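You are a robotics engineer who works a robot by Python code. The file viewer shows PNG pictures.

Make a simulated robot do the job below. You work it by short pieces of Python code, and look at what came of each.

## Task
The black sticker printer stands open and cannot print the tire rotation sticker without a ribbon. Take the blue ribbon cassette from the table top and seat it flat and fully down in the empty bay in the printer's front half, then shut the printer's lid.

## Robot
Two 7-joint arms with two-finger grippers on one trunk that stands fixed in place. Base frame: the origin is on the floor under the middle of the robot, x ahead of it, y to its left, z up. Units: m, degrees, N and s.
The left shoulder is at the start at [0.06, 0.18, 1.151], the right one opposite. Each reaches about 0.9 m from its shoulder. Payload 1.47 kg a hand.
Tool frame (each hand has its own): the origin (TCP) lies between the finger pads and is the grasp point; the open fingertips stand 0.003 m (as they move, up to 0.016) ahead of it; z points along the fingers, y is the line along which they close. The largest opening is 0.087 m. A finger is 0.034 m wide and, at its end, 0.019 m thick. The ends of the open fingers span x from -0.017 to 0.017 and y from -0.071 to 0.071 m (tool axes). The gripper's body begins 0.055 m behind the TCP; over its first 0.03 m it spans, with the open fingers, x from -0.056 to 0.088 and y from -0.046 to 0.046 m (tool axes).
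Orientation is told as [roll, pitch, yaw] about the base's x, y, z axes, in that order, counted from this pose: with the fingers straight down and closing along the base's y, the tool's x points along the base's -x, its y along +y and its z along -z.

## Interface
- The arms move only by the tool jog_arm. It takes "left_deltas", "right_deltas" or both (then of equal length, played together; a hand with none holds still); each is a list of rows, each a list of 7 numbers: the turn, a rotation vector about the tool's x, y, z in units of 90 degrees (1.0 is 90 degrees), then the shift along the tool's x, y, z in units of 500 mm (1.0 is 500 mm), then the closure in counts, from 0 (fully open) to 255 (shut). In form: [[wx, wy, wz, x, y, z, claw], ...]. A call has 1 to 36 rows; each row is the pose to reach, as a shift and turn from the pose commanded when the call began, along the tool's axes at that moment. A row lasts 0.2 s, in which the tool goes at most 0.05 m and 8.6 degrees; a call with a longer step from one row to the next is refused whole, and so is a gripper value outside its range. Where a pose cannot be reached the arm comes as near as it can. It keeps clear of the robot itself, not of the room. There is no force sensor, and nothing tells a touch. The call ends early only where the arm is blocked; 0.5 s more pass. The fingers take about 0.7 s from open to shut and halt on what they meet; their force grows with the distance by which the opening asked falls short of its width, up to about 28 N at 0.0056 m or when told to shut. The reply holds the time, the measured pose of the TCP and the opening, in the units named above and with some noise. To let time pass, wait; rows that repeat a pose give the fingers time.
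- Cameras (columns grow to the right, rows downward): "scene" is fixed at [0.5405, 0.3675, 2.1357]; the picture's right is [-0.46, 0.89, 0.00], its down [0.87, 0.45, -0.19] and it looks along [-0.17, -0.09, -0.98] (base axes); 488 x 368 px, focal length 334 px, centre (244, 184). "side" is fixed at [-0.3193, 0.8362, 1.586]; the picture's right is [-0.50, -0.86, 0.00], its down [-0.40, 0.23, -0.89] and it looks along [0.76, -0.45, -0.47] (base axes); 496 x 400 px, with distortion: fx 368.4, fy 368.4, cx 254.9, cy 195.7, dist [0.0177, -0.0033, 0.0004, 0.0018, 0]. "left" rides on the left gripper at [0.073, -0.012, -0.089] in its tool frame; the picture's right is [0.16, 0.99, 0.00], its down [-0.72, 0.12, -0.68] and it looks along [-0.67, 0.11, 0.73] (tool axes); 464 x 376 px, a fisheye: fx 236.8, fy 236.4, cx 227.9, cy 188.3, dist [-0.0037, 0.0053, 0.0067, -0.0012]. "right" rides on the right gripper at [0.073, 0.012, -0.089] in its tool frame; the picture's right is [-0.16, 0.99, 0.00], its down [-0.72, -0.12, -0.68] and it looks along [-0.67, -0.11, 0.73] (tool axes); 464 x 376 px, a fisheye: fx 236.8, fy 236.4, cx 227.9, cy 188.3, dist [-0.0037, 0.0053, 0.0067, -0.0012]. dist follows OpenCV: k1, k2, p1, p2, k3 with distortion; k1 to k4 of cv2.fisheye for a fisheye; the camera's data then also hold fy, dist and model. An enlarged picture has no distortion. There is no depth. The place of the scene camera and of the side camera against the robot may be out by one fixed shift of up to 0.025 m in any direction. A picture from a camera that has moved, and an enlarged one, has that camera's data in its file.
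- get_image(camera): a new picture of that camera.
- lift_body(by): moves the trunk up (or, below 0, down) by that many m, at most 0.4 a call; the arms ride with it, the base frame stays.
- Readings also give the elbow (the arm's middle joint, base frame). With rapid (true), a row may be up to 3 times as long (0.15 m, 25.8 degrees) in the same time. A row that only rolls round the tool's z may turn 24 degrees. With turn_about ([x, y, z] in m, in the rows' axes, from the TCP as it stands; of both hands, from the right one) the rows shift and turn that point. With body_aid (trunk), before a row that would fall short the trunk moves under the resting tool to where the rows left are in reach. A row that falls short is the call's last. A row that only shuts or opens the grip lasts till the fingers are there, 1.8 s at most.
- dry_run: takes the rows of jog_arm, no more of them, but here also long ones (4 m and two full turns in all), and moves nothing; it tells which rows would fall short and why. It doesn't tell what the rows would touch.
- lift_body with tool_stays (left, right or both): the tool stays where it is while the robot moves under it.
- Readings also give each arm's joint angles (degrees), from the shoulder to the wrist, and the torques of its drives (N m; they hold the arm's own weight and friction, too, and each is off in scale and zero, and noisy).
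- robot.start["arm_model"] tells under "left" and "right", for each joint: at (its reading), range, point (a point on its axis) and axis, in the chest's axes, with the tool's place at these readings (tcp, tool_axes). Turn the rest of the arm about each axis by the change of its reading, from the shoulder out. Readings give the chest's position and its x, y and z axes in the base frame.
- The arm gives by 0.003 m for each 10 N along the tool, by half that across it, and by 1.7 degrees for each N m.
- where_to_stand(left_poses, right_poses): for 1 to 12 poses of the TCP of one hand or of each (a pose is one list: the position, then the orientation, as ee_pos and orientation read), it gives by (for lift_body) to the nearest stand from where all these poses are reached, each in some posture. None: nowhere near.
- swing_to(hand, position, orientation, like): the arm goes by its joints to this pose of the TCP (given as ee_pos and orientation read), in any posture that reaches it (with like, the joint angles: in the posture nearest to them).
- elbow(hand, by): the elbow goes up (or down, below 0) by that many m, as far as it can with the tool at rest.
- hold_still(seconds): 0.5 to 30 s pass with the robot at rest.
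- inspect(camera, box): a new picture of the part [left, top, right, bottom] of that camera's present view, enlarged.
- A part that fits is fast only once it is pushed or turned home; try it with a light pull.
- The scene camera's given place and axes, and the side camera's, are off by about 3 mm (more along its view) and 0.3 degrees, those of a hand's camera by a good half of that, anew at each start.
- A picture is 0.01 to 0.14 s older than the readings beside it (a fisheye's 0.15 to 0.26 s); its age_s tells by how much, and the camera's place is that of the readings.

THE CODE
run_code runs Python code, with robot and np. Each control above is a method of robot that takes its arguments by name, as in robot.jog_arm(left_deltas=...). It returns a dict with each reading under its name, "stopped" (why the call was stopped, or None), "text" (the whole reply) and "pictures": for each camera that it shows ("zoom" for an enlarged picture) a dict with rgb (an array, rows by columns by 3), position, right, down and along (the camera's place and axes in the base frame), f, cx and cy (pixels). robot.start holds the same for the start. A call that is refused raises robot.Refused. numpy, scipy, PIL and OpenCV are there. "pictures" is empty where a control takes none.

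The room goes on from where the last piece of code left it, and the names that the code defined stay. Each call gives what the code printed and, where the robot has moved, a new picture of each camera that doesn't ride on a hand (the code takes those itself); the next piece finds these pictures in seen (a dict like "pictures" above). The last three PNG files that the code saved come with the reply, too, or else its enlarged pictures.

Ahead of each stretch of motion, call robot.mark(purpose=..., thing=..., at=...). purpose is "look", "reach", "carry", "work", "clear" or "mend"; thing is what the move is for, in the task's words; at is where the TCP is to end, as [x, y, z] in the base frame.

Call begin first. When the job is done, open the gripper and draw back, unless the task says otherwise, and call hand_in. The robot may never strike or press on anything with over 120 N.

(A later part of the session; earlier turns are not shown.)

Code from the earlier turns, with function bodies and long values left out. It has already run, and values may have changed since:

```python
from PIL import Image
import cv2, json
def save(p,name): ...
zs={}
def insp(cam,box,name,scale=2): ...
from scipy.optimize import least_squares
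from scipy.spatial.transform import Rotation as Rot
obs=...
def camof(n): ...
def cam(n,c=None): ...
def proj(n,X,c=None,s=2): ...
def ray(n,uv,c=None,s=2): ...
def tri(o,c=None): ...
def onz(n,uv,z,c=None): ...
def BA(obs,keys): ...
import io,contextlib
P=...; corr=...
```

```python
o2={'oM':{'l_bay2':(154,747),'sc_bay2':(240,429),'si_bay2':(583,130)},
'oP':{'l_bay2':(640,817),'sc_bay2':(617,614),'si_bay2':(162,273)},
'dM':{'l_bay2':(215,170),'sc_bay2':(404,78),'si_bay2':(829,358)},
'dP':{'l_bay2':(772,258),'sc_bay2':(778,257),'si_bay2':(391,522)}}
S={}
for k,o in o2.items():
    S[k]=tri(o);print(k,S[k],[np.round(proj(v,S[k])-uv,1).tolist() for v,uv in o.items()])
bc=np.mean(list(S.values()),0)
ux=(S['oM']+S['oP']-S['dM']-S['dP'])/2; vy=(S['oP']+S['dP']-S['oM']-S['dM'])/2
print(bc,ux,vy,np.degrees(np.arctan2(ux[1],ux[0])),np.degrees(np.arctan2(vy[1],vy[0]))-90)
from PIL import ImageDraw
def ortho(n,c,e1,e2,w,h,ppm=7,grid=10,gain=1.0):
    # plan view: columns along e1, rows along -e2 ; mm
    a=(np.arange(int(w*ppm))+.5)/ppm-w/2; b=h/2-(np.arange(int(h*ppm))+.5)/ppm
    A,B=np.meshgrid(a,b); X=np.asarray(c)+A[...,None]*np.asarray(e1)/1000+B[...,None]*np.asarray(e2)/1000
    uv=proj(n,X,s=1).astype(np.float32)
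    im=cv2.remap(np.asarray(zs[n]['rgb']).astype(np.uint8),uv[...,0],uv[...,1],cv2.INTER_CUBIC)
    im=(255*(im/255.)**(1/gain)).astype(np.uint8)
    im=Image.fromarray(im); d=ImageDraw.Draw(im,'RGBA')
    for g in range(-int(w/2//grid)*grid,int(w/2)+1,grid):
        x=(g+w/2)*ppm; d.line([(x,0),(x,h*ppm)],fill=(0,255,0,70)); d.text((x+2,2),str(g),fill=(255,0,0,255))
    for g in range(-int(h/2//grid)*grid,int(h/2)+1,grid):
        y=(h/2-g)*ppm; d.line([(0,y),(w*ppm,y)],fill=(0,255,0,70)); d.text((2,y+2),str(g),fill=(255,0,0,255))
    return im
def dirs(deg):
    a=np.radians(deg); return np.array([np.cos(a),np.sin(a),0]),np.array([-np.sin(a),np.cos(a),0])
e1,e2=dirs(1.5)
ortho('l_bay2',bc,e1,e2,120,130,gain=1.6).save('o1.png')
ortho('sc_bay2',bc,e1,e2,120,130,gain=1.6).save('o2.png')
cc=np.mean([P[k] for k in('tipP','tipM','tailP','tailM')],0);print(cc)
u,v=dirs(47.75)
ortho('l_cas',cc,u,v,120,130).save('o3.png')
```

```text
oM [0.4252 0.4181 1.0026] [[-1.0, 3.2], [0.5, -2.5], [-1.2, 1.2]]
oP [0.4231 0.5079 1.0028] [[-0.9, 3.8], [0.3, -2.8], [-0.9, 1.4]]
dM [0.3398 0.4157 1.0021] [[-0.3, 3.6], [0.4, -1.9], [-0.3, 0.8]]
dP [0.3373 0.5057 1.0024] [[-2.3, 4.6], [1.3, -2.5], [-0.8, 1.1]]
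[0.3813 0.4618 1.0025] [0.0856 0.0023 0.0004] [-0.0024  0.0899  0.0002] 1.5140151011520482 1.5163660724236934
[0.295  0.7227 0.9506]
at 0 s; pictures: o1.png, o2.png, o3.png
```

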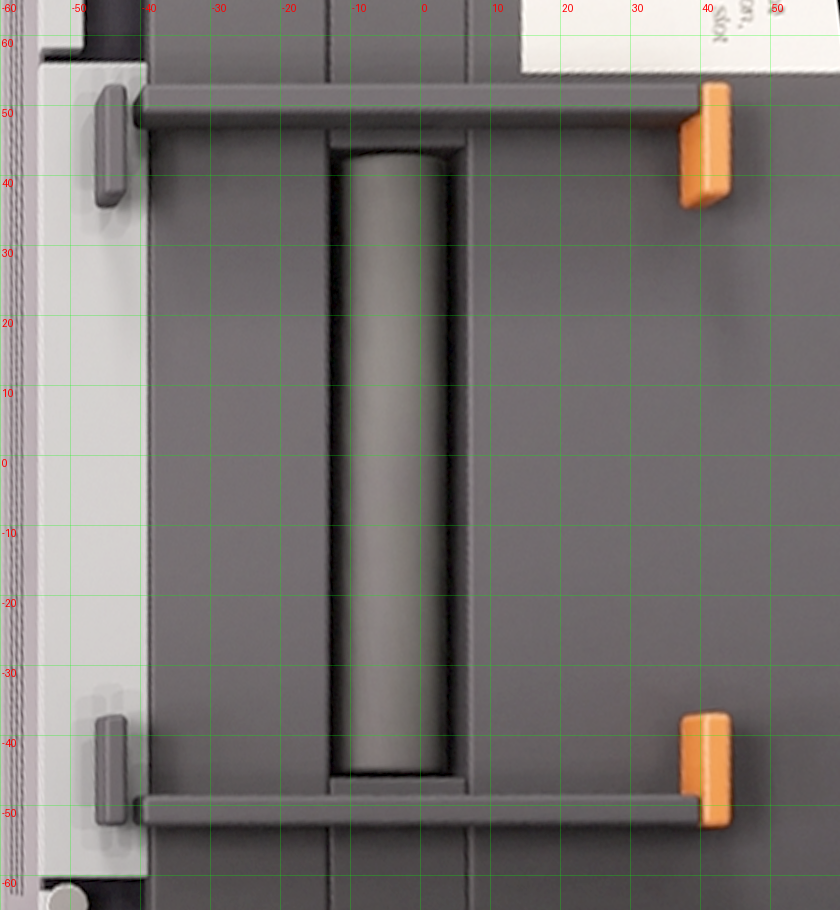

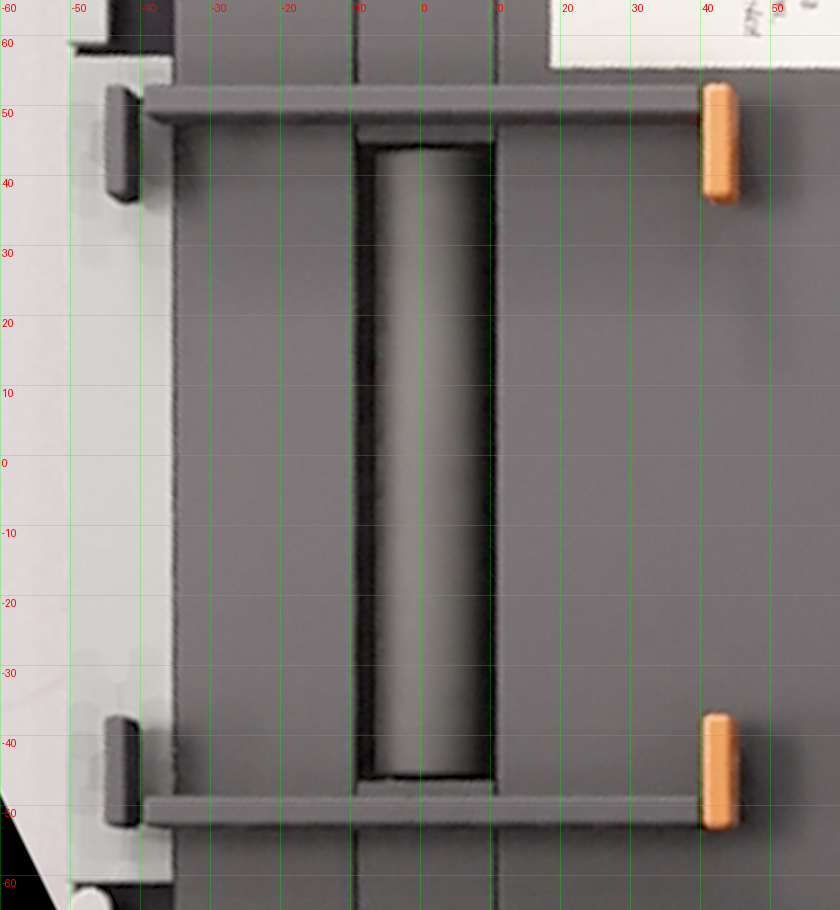

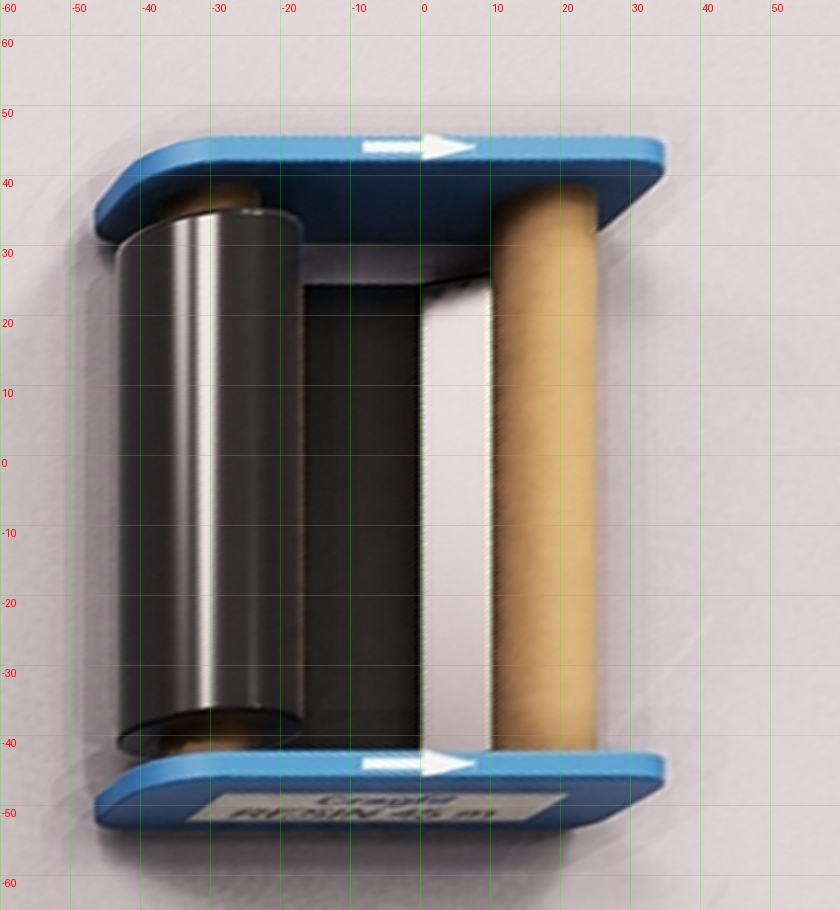

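```python
Z=np.array([0,0,1.])
a=ortho('si_cas',cc+v*0.046-Z*0.015,u,Z,100,60,ppm=9,grid=5)
b=ortho('si_cas',cc-v*0.042-Z*0.015,u,Z,100,60,ppm=9,grid=5,gain=1.3)
im=Image.new('RGB',(900,1080));im.paste(a,(0,0));im.paste(b,(0,540));im.save('o1.png')
a=ortho('l_cas',cc-v*0.046-Z*0.015,u,Z,100,60,ppm=9,grid=5,gain=1.3)
b=ortho('sc_cas',cc-v*0.046-Z*0.015,u,Z,100,60,ppm=9,grid=5,gain=1.3)
im=Image.new('RGB',(900,1080));im.paste(a,(0,0));im.paste(b,(0,540));im.save('o2.png')
ortho('sc_cas',cc-Z*0.014,u,v,120,130).save('o3.png')
```

```text
at 0 s; pictures: o1.png, o2.png, o3.png
```

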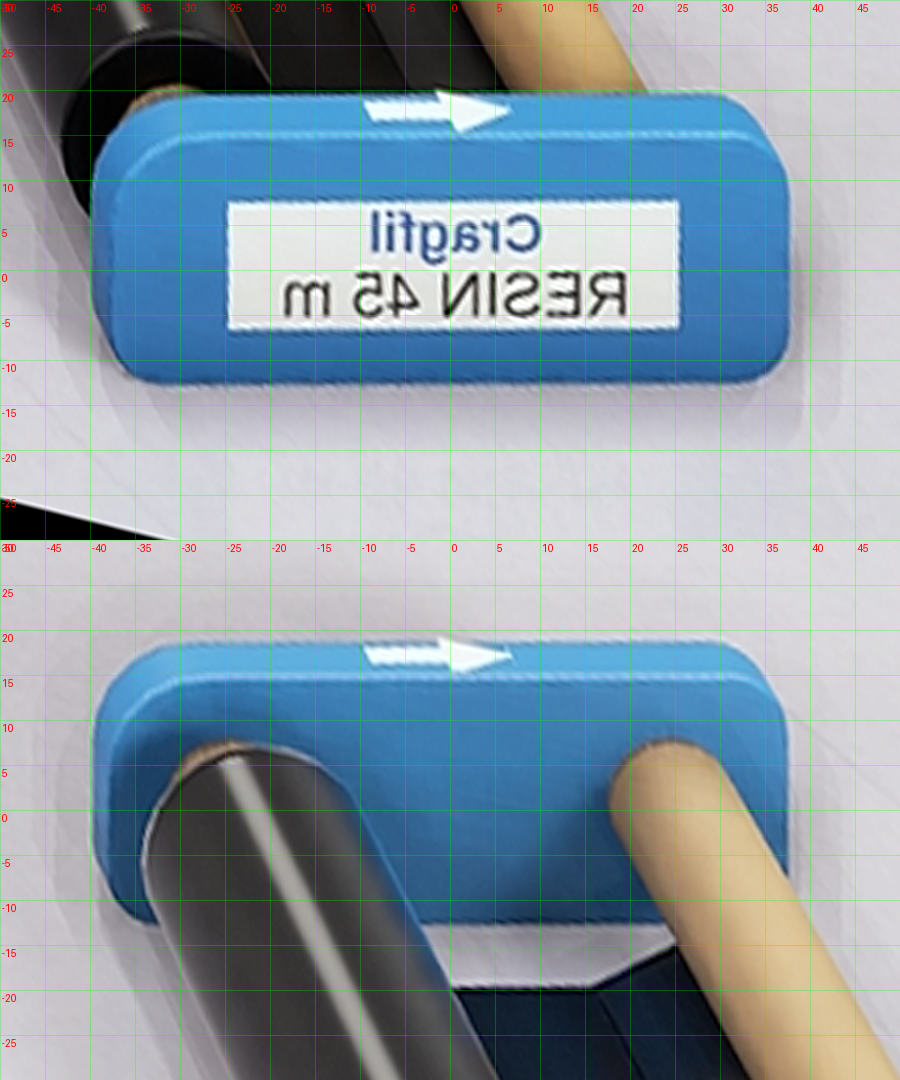

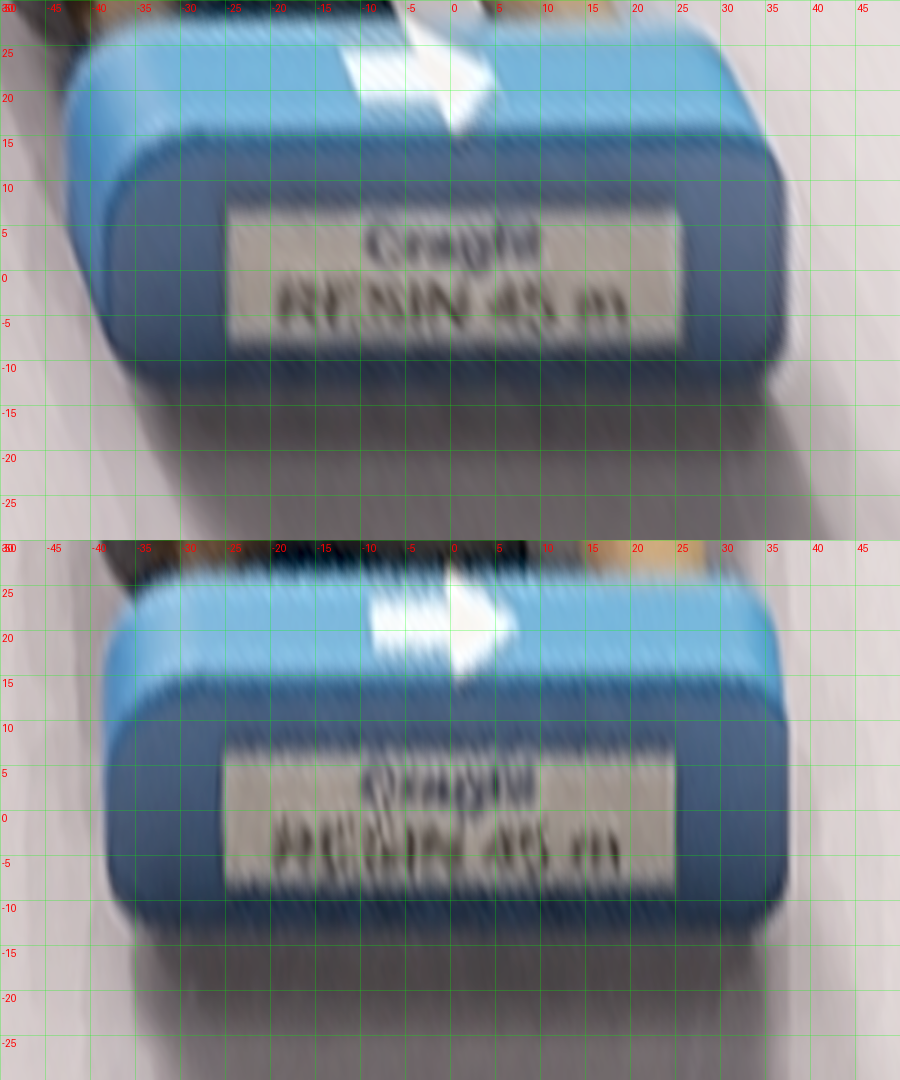

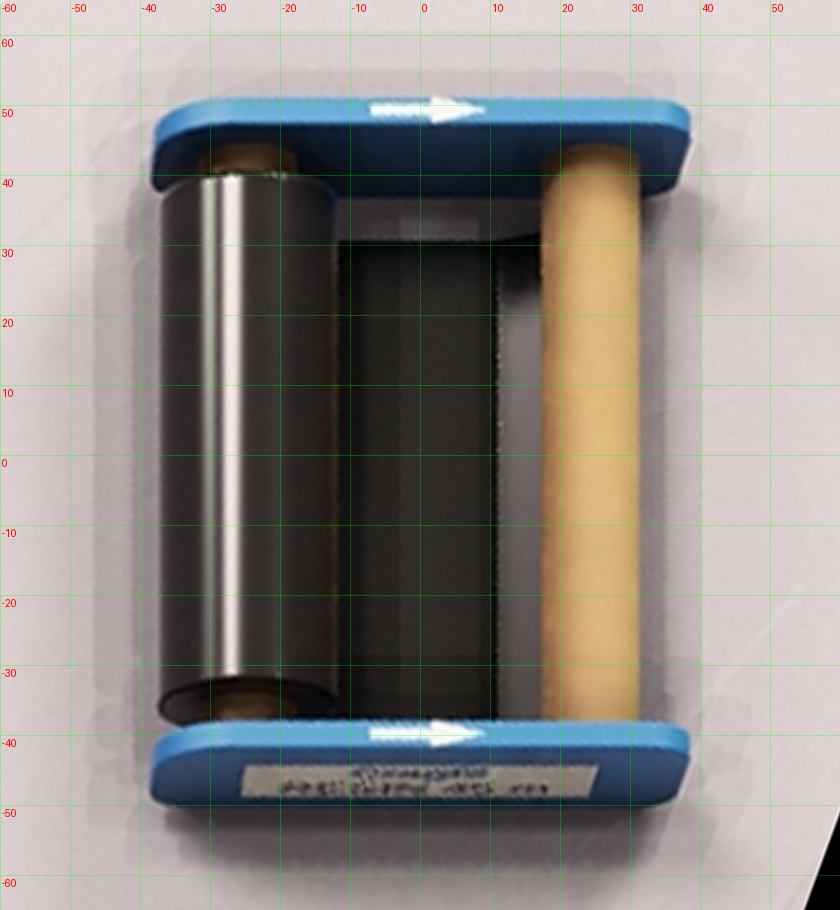

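```python
insp('side',[215,10,315,105],'si_grip')
insp('scene',[140,50,200,110],'sc_gripR')
insp('scene',[265,150,345,215],'sc_gripL');
```

```text
at 0 s; pictures: si_grip.png, sc_gripR.png, sc_gripL.png
```

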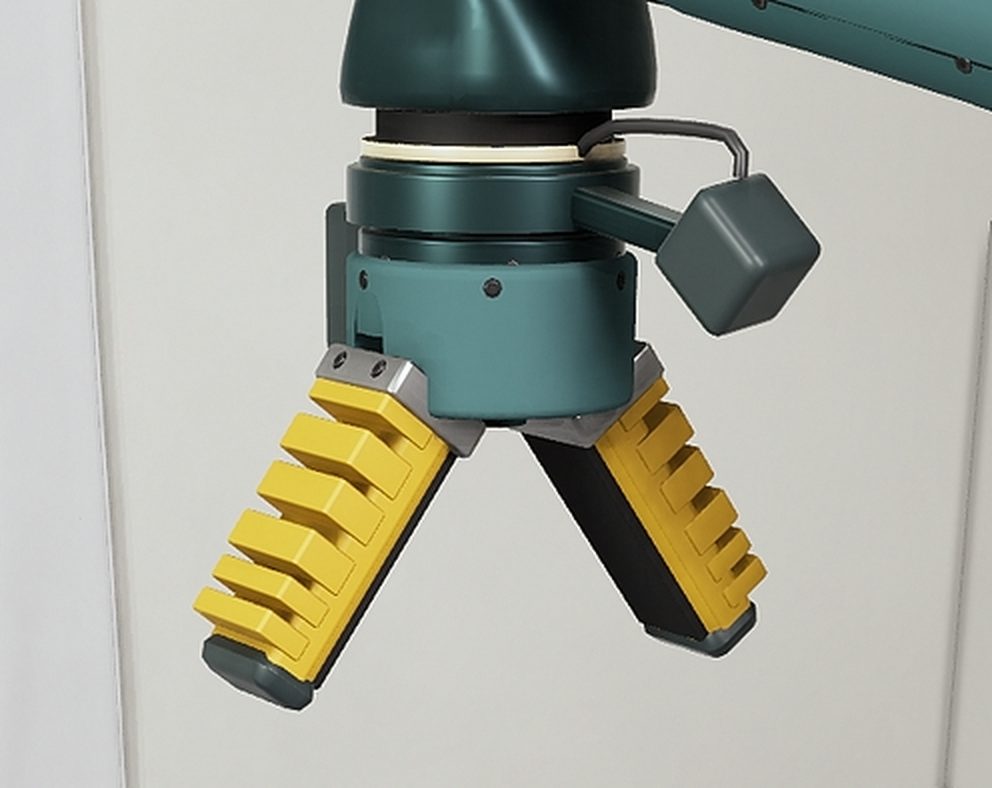

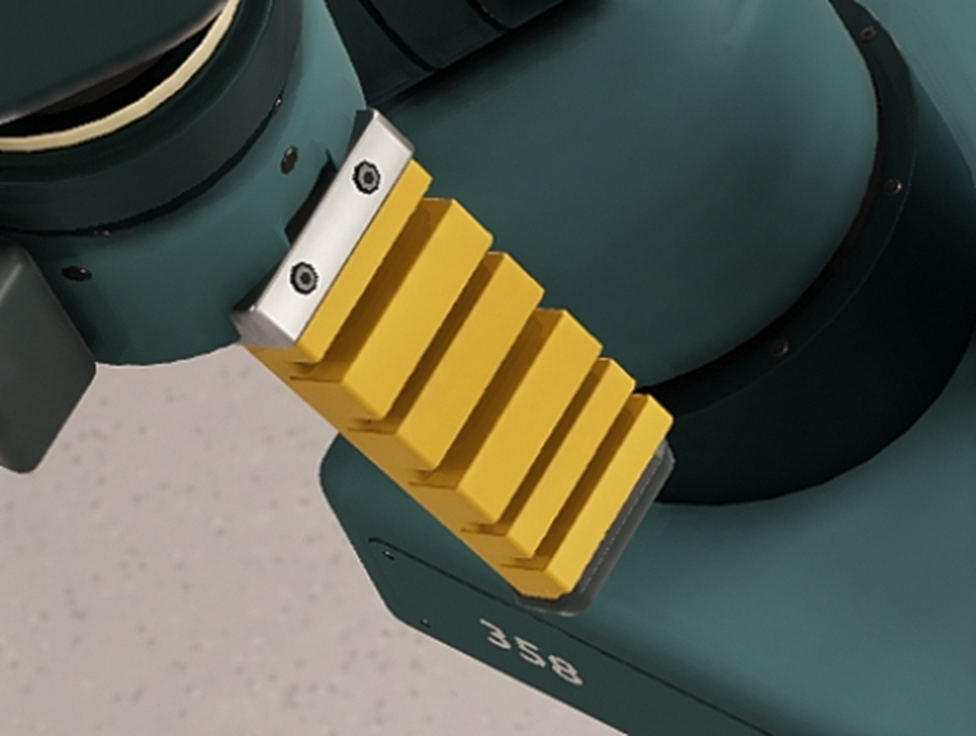

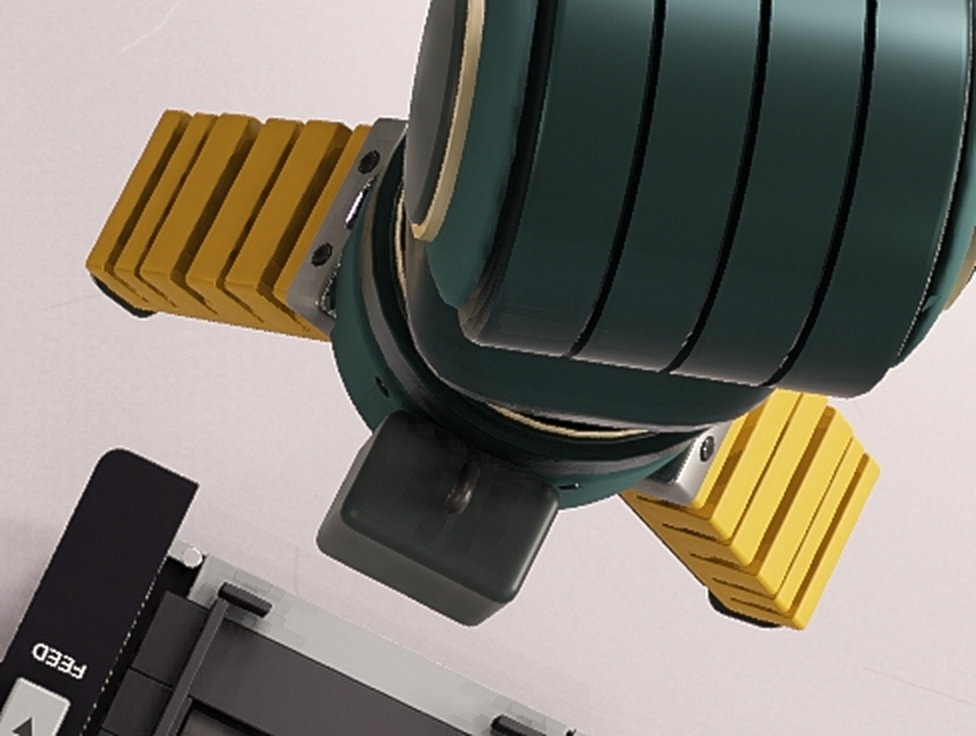

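```python
insp('side',[142,112,222,176],'si_lid')
insp('scene',[212,270,306,368],'sc_lid')
insp('left',[185,135,295,248],'l_lid');
```

```text
at 0 s; pictures: si_lid.png, sc_lid.png, l_lid.png
```

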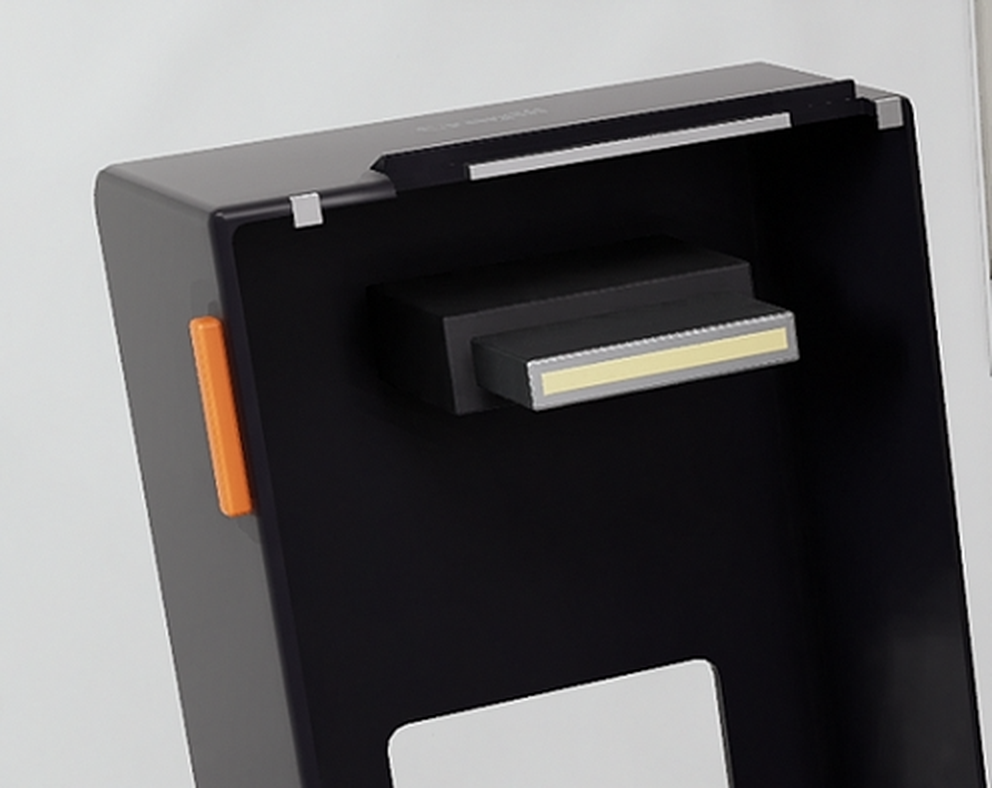

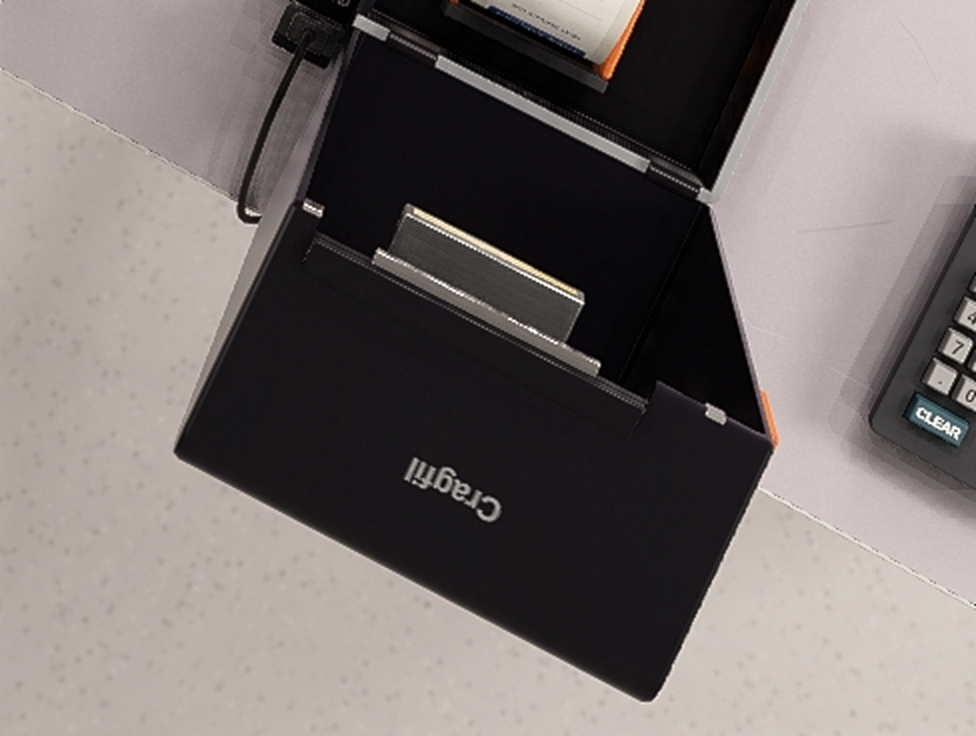

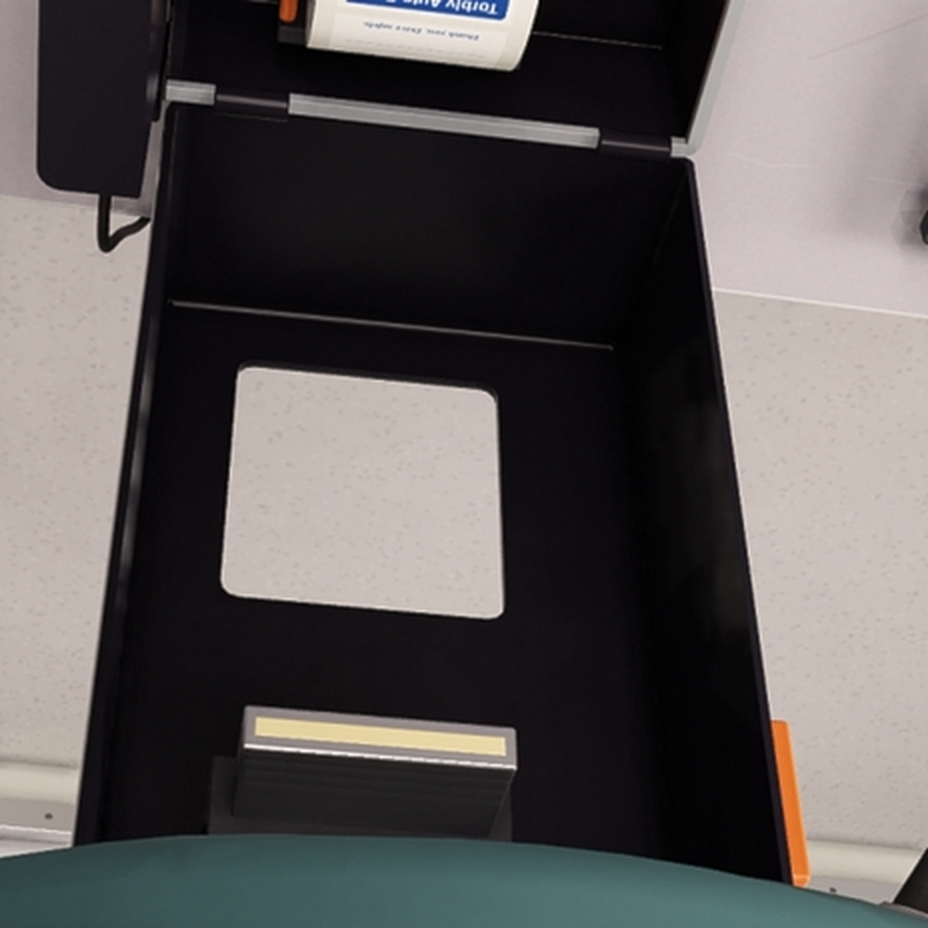

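```python
insp('side',[146,130,176,160],'si_tab')
insp('side',[160,190,240,250],'si_hinge')
insp('left',[265,210,295,248],'l_tab');
```

```text
at 0 s; pictures: si_tab.png, si_hinge.png, l_tab.png
```

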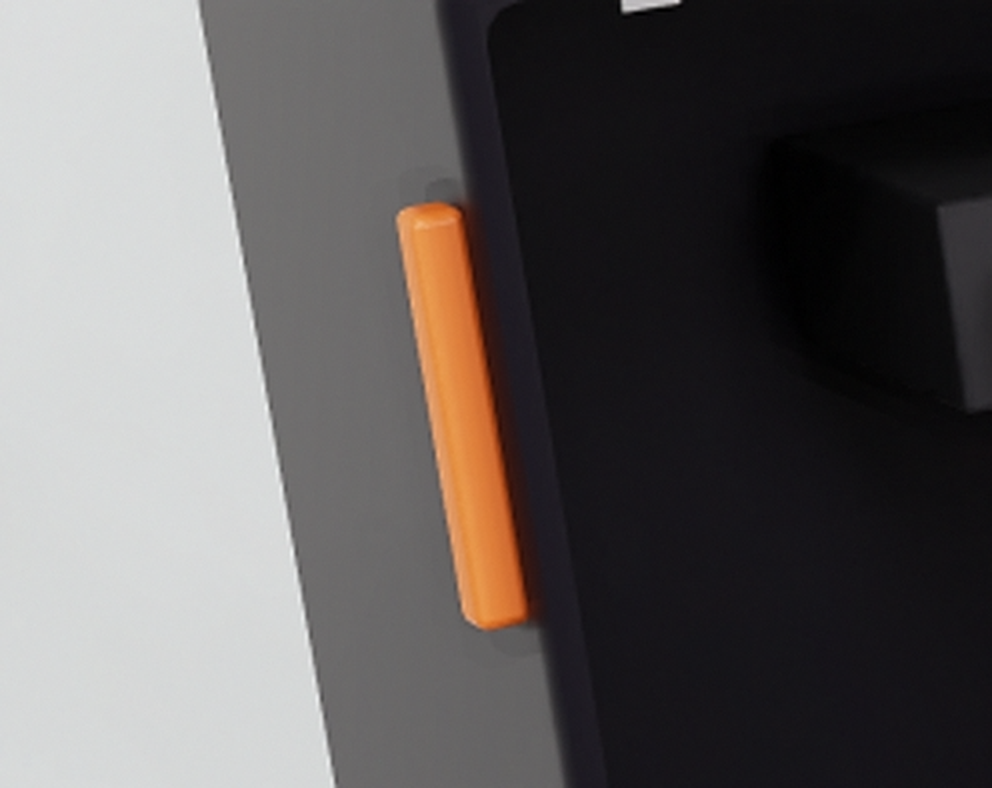

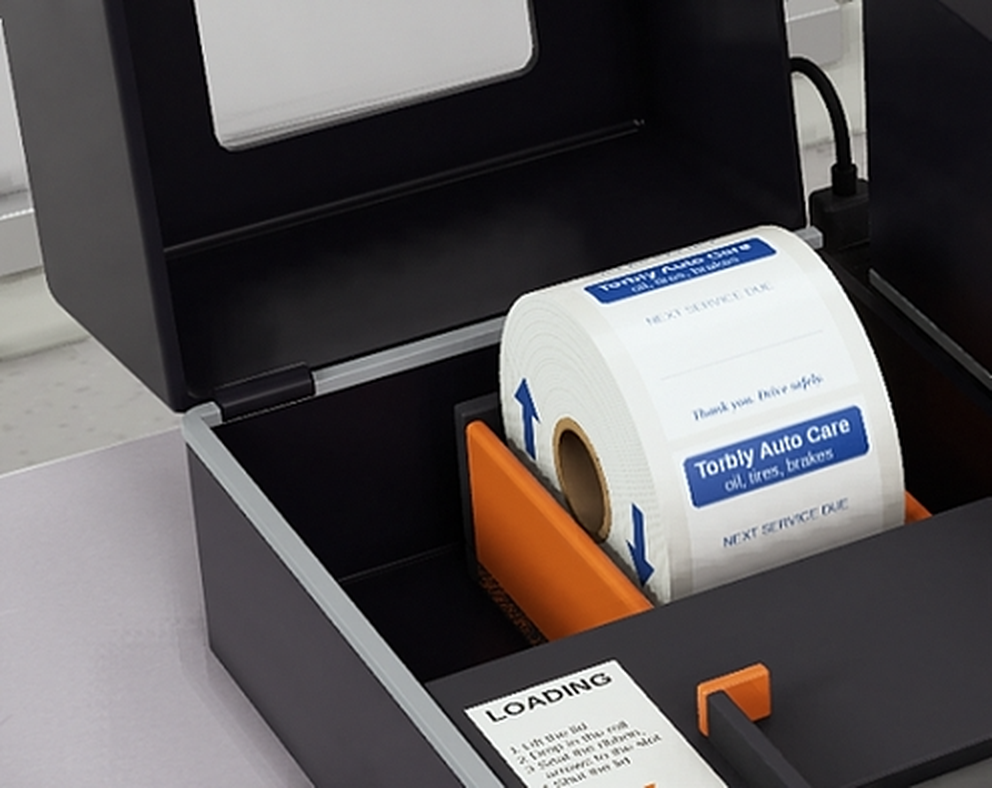

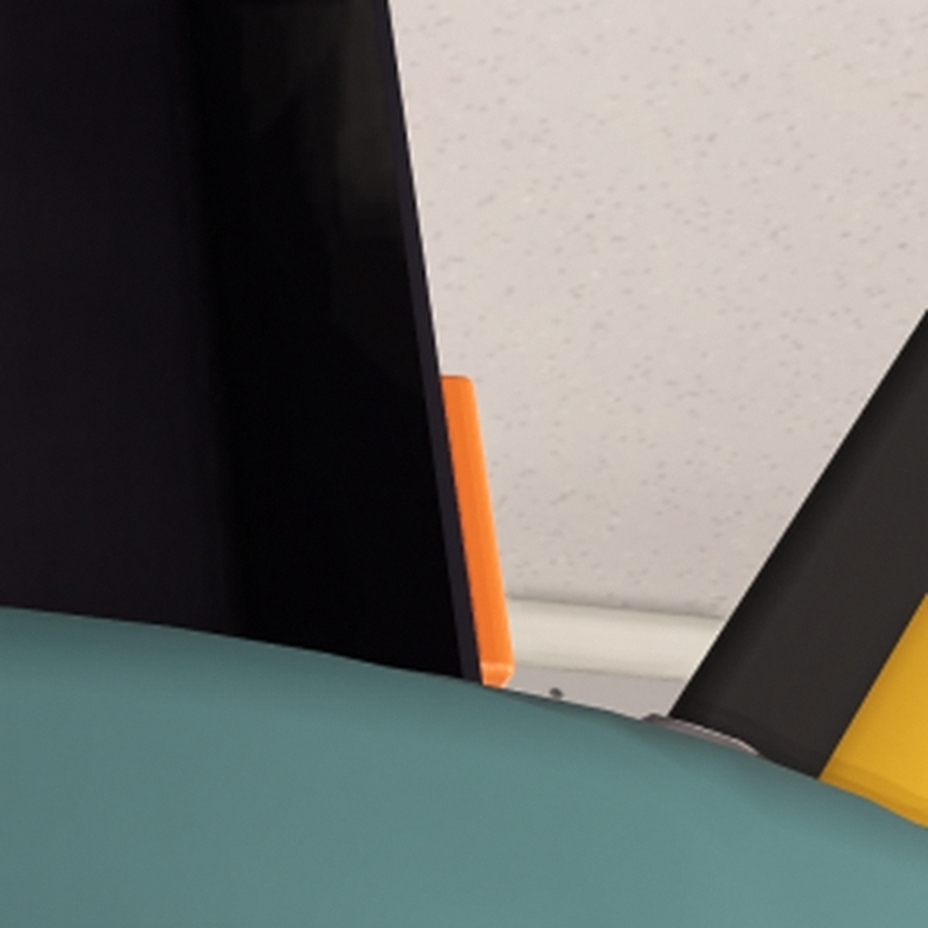

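```python
o3={'hingeP_in':{'si_hinge':(313,378),'sc_lid':(649,165),'l_lid':(600,141)},
'hingeP_out':{'si_hinge':(219,403),'sc_lid':(700,191),'l_lid':(671,149)},
'lmagP':{'si_lid':(308,211),'sc_lid':(716,410)},
'lmagM':{'si_lid':(890,112),'sc_lid':(314,206)},
'rimP_top':{'si_lid':(213,213),'sc_lid':(771,445)},
'backP_top':{'si_lid':(102,167),'sc_lid':(653,704)},
'backM_top':{'si_lid':(763,61),'sc_lid':(174,453)},
'tab_top':{'si_tab':(416,227),'l_tab':(513,664),'sc_lid':(778,439)},
'tab_bot':{'si_tab':(483,629),'l_tab':(470,377),'sc_lid':(768,393)},
'headP':{'si_lid':(528,362),'l_lid':(516,768),'sc_lid':(583,298)},
'headM':{'si_lid':(793,311),'l_lid':(243,743),'sc_lid':(408,210)},
'lipP':{'si_lid':(385,156),'sc_lid':(646,407)},
'lipM':{'si_lid':(854,80),'sc_lid':(315,238)},
}
Rp=np.array([e1,e2,Z]).T; Op=np.array([bc[0],bc[1],0.991])
def toP(X): return (np.asarray(X)-Op)@Rp
def fromP(q): return Op+np.asarray(q)@Rp.T
L={}
for k,o in o3.items():
    L[k]=tri(o);print(k,L[k],toP(L[k])*1000,[np.round(proj(v_,L[k])-uv,1).tolist() for v_,uv in o.items()])
for k in ('magP','magM','lamp','feed'): print(k,toP(P[k])*1000)
# tall housing corners
for k,o in {'hf':{'si_bay':(832,92),'sc_bay':(391,72),'l_bay':(108,277),'r_bay':(410,376)},
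 'camlow':{'si_grip':(718,335),'sc_gripL':(478,627)}}.items():
    X=tri(o);print(k,X,toP(X)*1000,[np.round(proj(v_,X)-uv,1).tolist() for v_,uv in o.items()])
ortho('si_all',fromP([0.15,0.098,0.13]),-e1,Z,460,440,ppm=2,grid=20,gain=1.3).save('o1.png')
```

```text
hingeP_in [0.6033 0.5358 0.9919] [223.8245  68.1599   0.9003] [[-3.4, -1.0], [-0.2, -0.7], [-1.5, -1.1]]
hingeP_out [0.6027 0.5598 0.9923] [223.8608  92.0918   1.3315] [[-2.5, -0.2], [-0.7, -1.0], [-0.4, -0.1]]
lmagP [0.645  0.5487 1.2618] [265.8142  79.9072 270.8399] [[-3.1, -0.5], [-1.5, -1.7]]
lmagM [0.6494 0.4042 1.2618] [266.4023 -64.6282 270.8337] [[-3.3, -0.2], [-1.4, -2.0]]
rimP_top [0.6462 0.5691 1.2642] [267.5989 100.2426 273.1894] [[-0.4, -0.1], [-0.2, -0.2]]
backP_top [0.7348 0.571  1.2518] [356.1976  99.8324 260.7543] [[-7.0, -1.5], [-3.5, -4.3]]
backM_top [0.7395 0.3993 1.2515] [356.3755 -71.8702 260.5465] [[-6.5, -0.6], [-3.0, -4.4]]
tab_top [0.6464 0.5759 1.2387] [267.9827 107.0759 247.6637] [[-5.7, 0.9], [-1.7, 1.9], [-0.6, -1.7]]
tab_bot [0.6401 0.5759 1.1961] [261.6047 107.2051 205.0706] [[-5.2, -0.3], [1.5, 0.7], [-1.7, -1.5]]
headP [0.6393 0.5021 1.2199] [258.9558  33.4886 228.9178] [[0.1, -0.6], [-0.1, -0.7], [0.2, 0.3]]
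headM [0.6412 0.4352 1.2198] [259.0504 -33.4581 228.7684] [[-1.5, 1.1], [1.1, 1.7], [-1.4, -1.7]]
lipP [0.6537 0.527  1.2688] [273.9242  57.9929 277.8182] [[-3.0, -0.5], [-1.4, -1.7]]
lipM [0.6573 0.4092 1.2683] [274.4545 -59.8551 277.326 ] [[-1.8, -0.1], [-0.8, -1.1]]
magP [-49.5894  80.0352   0.4716]
magM [-49.3105 -64.6331  -0.0886]
lamp [ 59.4029 -88.0198  94.5362]
feed [ 30.9653 -88.1795  97.4063]
hf [0.3316 0.3867 1.0848] [-51.7181 -73.8274  93.7913] [[2.4, 1.2], [-0.4, 0.2], [0.9, 4.0], [1.9, -0.8]]
camlow [0.3792 0.3927 1.4797] [ -3.9606 -69.0109 488.684 ] [[-200.9, 4.8], [-139.1, -261.0]]
at 0 s; pictures: o1.png
```

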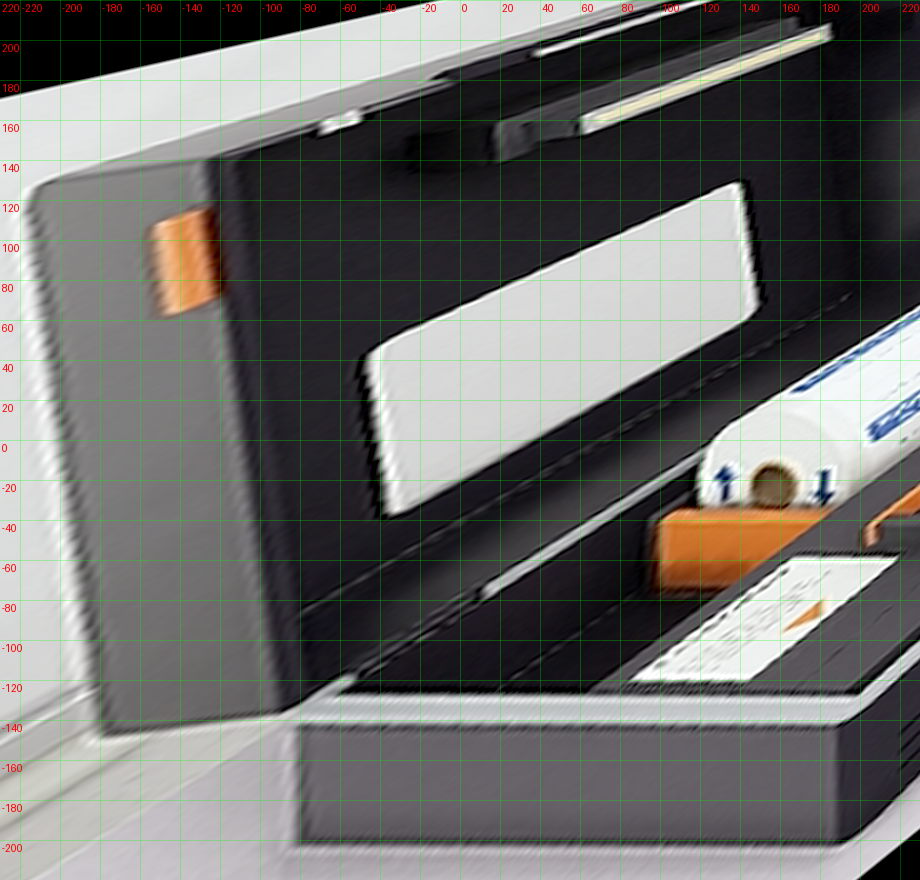

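```python
R0=np.diag([-1.,1,-1])
def Rof(o): return Rot.from_euler('xyz',o,degrees=True).as_matrix()@R0
def ori(R): return Rot.from_matrix(R@R0.T).as_euler('xyz',degrees=True)
st=robot.start
pT=np.array(st['left_ee_pos']);RT=Rof(st['left_orientation'])
p,Rc,f,cx,cy=cam('l_bay')
def overlay(n,segs,name,gain=1.0):
    a=np.asarray(zs[n]['rgb']).astype(float); a=(255*(a/255)**(1/gain)).astype(np.uint8)
    im=Image.fromarray(a); im=im.resize((im.width*2,im.height*2),Image.LANCZOS); d=ImageDraw.Draw(im)
    pc,Rc_,_,_,_=cam(n)
    for s in segs:
        col=s[2] if len(s)>2 else (255,0,0)
        if (np.array(s[0])-pc)@Rc_[:,2]<0.005 or (np.array(s[1])-pc)@Rc_[:,2]<0.005: continue
        q=proj(n,np.array([s[0],s[1]])); d.line([tuple(q[0]),tuple(q[1])],fill=col,width=1)
    im.save(name); return im
def box(o,R,lo,hi,col=(255,0,0)):
    c=[np.array([x,y,z]) for x in(lo[0],hi[0]) for y in(lo[1],hi[1]) for z in(lo[2],hi[2])]
    return [(o+R@c[i],o+R@c[j],col) for i in range(8) for j in range(i+1,8) if bin(i^j).count('1')==1]
segs=box(p,Rc,[-.018,-.012,-.024],[.018,.012,0.0])
for sg in(1,-1):
    segs+=box(pT,RT,[-.017,sg*.052,-.008],[.017,sg*.071,.003],(0,255,0))
segs+=[(pT,pT+RT@[0,0,-.19],(0,0,255))]
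th=np.linspace(0,2*np.pi,37); cir=[pT+RT@[.036*np.cos(t),.036*np.sin(t),-.055] for t in th]
segs+=[(cir[i],cir[i+1],(255,0,255)) for i in range(36)]
overlay('si_grip',segs,'o1.png');overlay('sc_gripL',segs,'o2.png');
```

```text
at 0 s; pictures: o1.png, o2.png
```

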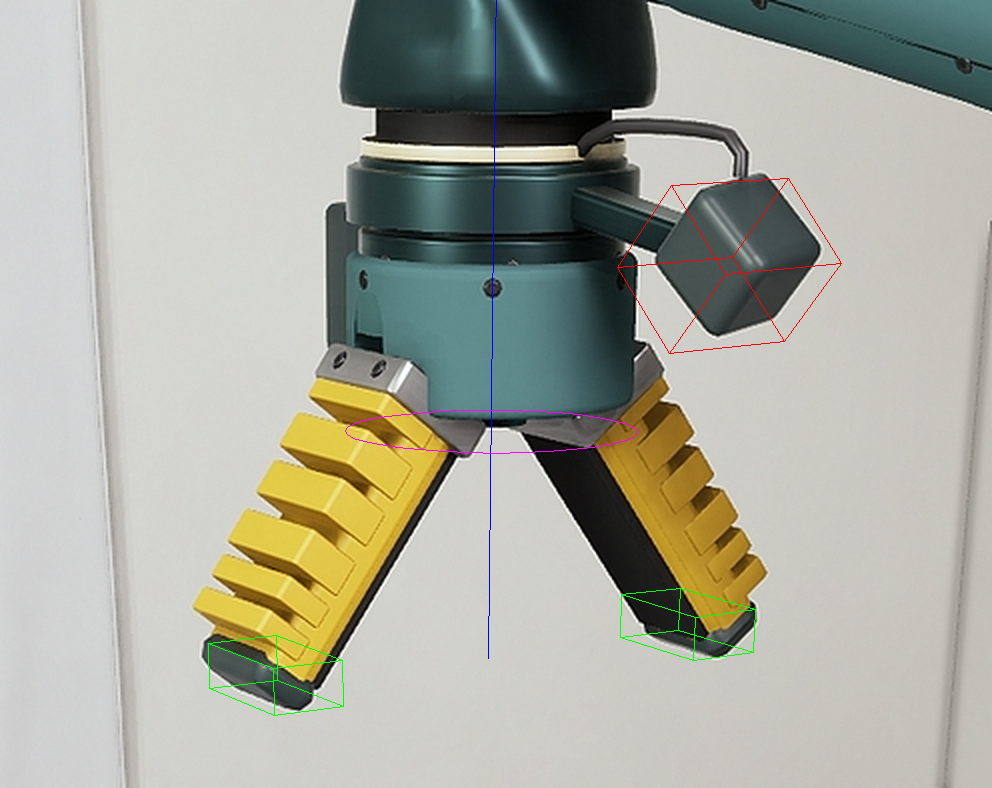

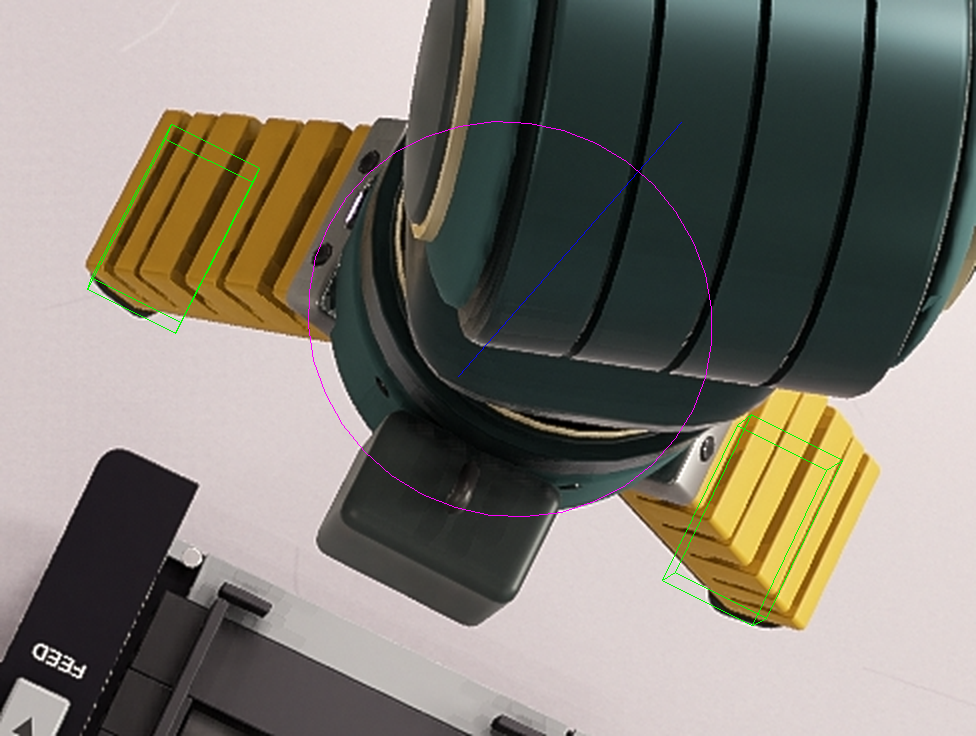

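```python
from scipy.spatial.transform import Slerp
cmd={'p':pT.copy(),'R':Rof([0,0,0]),'c':0}
def rows_of(poses):
    out=[]
    for p_,R_,c_ in poses:
        w=Rot.from_matrix(cmd['R'].T@R_).as_rotvec(degrees=True)/90
        t=cmd['R'].T@(np.asarray(p_)-cmd['p'])/0.5
        out.append([float(x) for x in list(w)+list(t)]+[int(round(c_))])
    return out
def steps(poses):
    pp=[(cmd['p'],cmd['R'],0)]+list(poses)
    return (max(np.linalg.norm(np.asarray(b[0])-a[0]) for a,b in zip(pp,pp[1:])),
            max(np.degrees(Rot.from_matrix(a[1].T@b[1]).magnitude()) for a,b in zip(pp,pp[1:])))
last={}
def show(r):
    print('stopped',r['stopped'],'t',r['clock'],'pos',r['left_ee_pos'],'ori',r['left_orientation'],'w',r['left_gripper_width'])
    print(' q',r['left_joint angles'],'tau',r['left_joint torques'],'elbow',r['left_elbow'],'chest',r['chest position'])
def go(poses,**kw):
    global last
    r=robot.jog_arm(left_deltas=rows_of(poses),**kw); last=r
    if r['stopped'] is None: cmd.update(p=np.array(poses[-1][0]),R=poses[-1][1],c=poses[-1][2])
    else: print(r['text'])
    show(r); print(' cmd',cmd['p'],ori(cmd['R']))
    return r
def ease(n):
    t=np.arange(1,n+1)/n; return t*t*(3-2*t)
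def bez(pts,s):
    pts=[np.asarray(x,float) for x in pts]
    while len(pts)>1: pts=[(1-s)*a+s*b for a,b in zip(pts,pts[1:])]
    return pts[0]
ctab=cc-Z*0.028   # cassette centre on the table
gp=ctab-u*0.0245-v*0.016+Z*0.021
Rg=Rof([0,0,47.75-90])
pre=gp+Z*0.075
ctrl=[cmd['p'],cmd['p']+[-0.02,0.1,-0.06],pre+Z*0.16,pre]
poses=[(bez(ctrl,s),Rof([0,0,-42.25*min(1,s*1.1)]),165*min(1,s*1.3)) for s in ease(16)]
print(gp,steps(poses))
r=robot.dry_run(left_deltas=rows_of(poses+[(gp,Rg,165)]));print(r['text'])
pl_=fromP([0.0245,0.016,0.021]); print(pl_)
def hand_lid(alpha):  # fingers tilted forward by alpha from straight down, camera toward -y
    return Rp@Rot.from_euler('y',-alpha,degrees=True).as_matrix()@Rof([0,0,90])
def lidpt(ang,r_,n_,y_):
    a=np.radians(ang); return fromP([0.224-r_*np.cos(a)+n_*np.sin(a),y_,r_*np.sin(a)+n_*np.cos(a)])
PP=[list(gp)+list(ori(Rg)),list(pl_)+[0,0,91.5]]
print(robot.where_to_stand(left_poses=[[float(x) for x in q] for q in PP])['text'])
for ang,al in [(99,10),(99,20),(99,30),(99,40),(60,30),(30,60),(0,85)]:
    q=list(lidpt(ang,0.24,0.008,0.12))+list(ori(hand_lid(al)))
    print(ang,al,np.round(q,3),robot.where_to_stand(left_poses=[[float(x) for x in q]])['text'])
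```

```text
[0.2904 0.6938 0.9436] (np.float64(0.05085402616095264), np.float64(4.334338378906255))
every row is in reach
[0.4054 0.4785 1.012 ]
by: 0.0
99 10 [  0.648   0.589   1.227 -10.      0.     91.5  ] by: None
99 20 [  0.648   0.589   1.227 -20.      0.     91.5  ] by: None
99 30 [  0.648   0.589   1.227 -30.      0.     91.5  ] by: None
99 40 [  0.648   0.589   1.227 -40.      0.     91.5  ] by: 0.0
60 30 [  0.489   0.585   1.203 -30.      0.     91.5  ] by: 0.0
30 60 [  0.398   0.582   1.118 -60.     -0.     91.5  ] by: 0.0
0 85 [  0.362   0.581   0.999 -85.      0.     91.5  ] by: 0.0
at 0 s; pictures: scene, side
```

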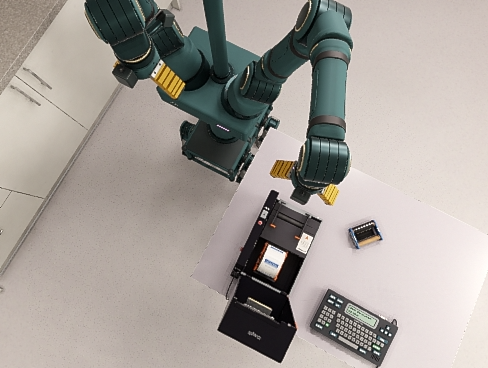

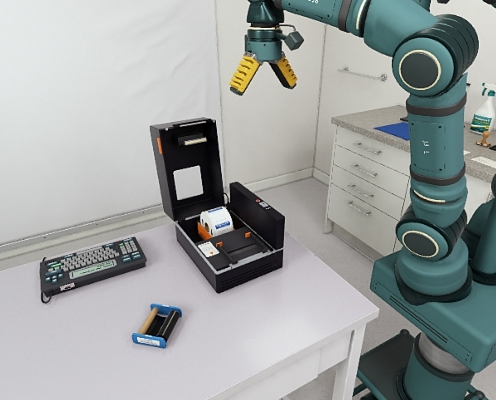

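```python
poses=[(bez(ctrl,s),Rof([0,0,-42.25*min(1,s*1.1)]),165*min(1,s*1.3)) for s in ease(17)]
print(steps(poses))
robot.mark(purpose='reach',thing='blue ribbon cassette',at=[float(x) for x in gp])
r=go(poses)
g=robot.get_image(camera='left');pl=g['pictures']['left'];print(g.keys())
Image.fromarray(pl['rgb']).resize((928,752),Image.LANCZOS).save('l.png')
insp('left',[130,10,330,200],'l1_cas');
insp('side',[110,230,220,360],'si_pre');
```

```text
(np.float64(0.04803650490053355), np.float64(4.096005495623856))
stopped None t 3.8 pos [0.2929, 0.6939, 1.0211] ori [0.0, 0.1, -42.2] w 0.0327
 q [49.3, 26.0, -19.8, 84.9, 0.5, 51.9, -108.2] tau [-4.17, -25.93, 0.2, -5.03, -0.11, -0.22, -0.09] elbow [0.1776, 0.4278, 1.3879] chest [0.03, 0.0, 1.1512]
 cmd [0.2904 0.6938 1.0186] [  0.     0.   -42.25]
dict_keys(['stopped', 'text', 'taken', 'pictures'])
at 4 s; pictures: scene, side, l.png, l1_cas.png, si_pre.png
```

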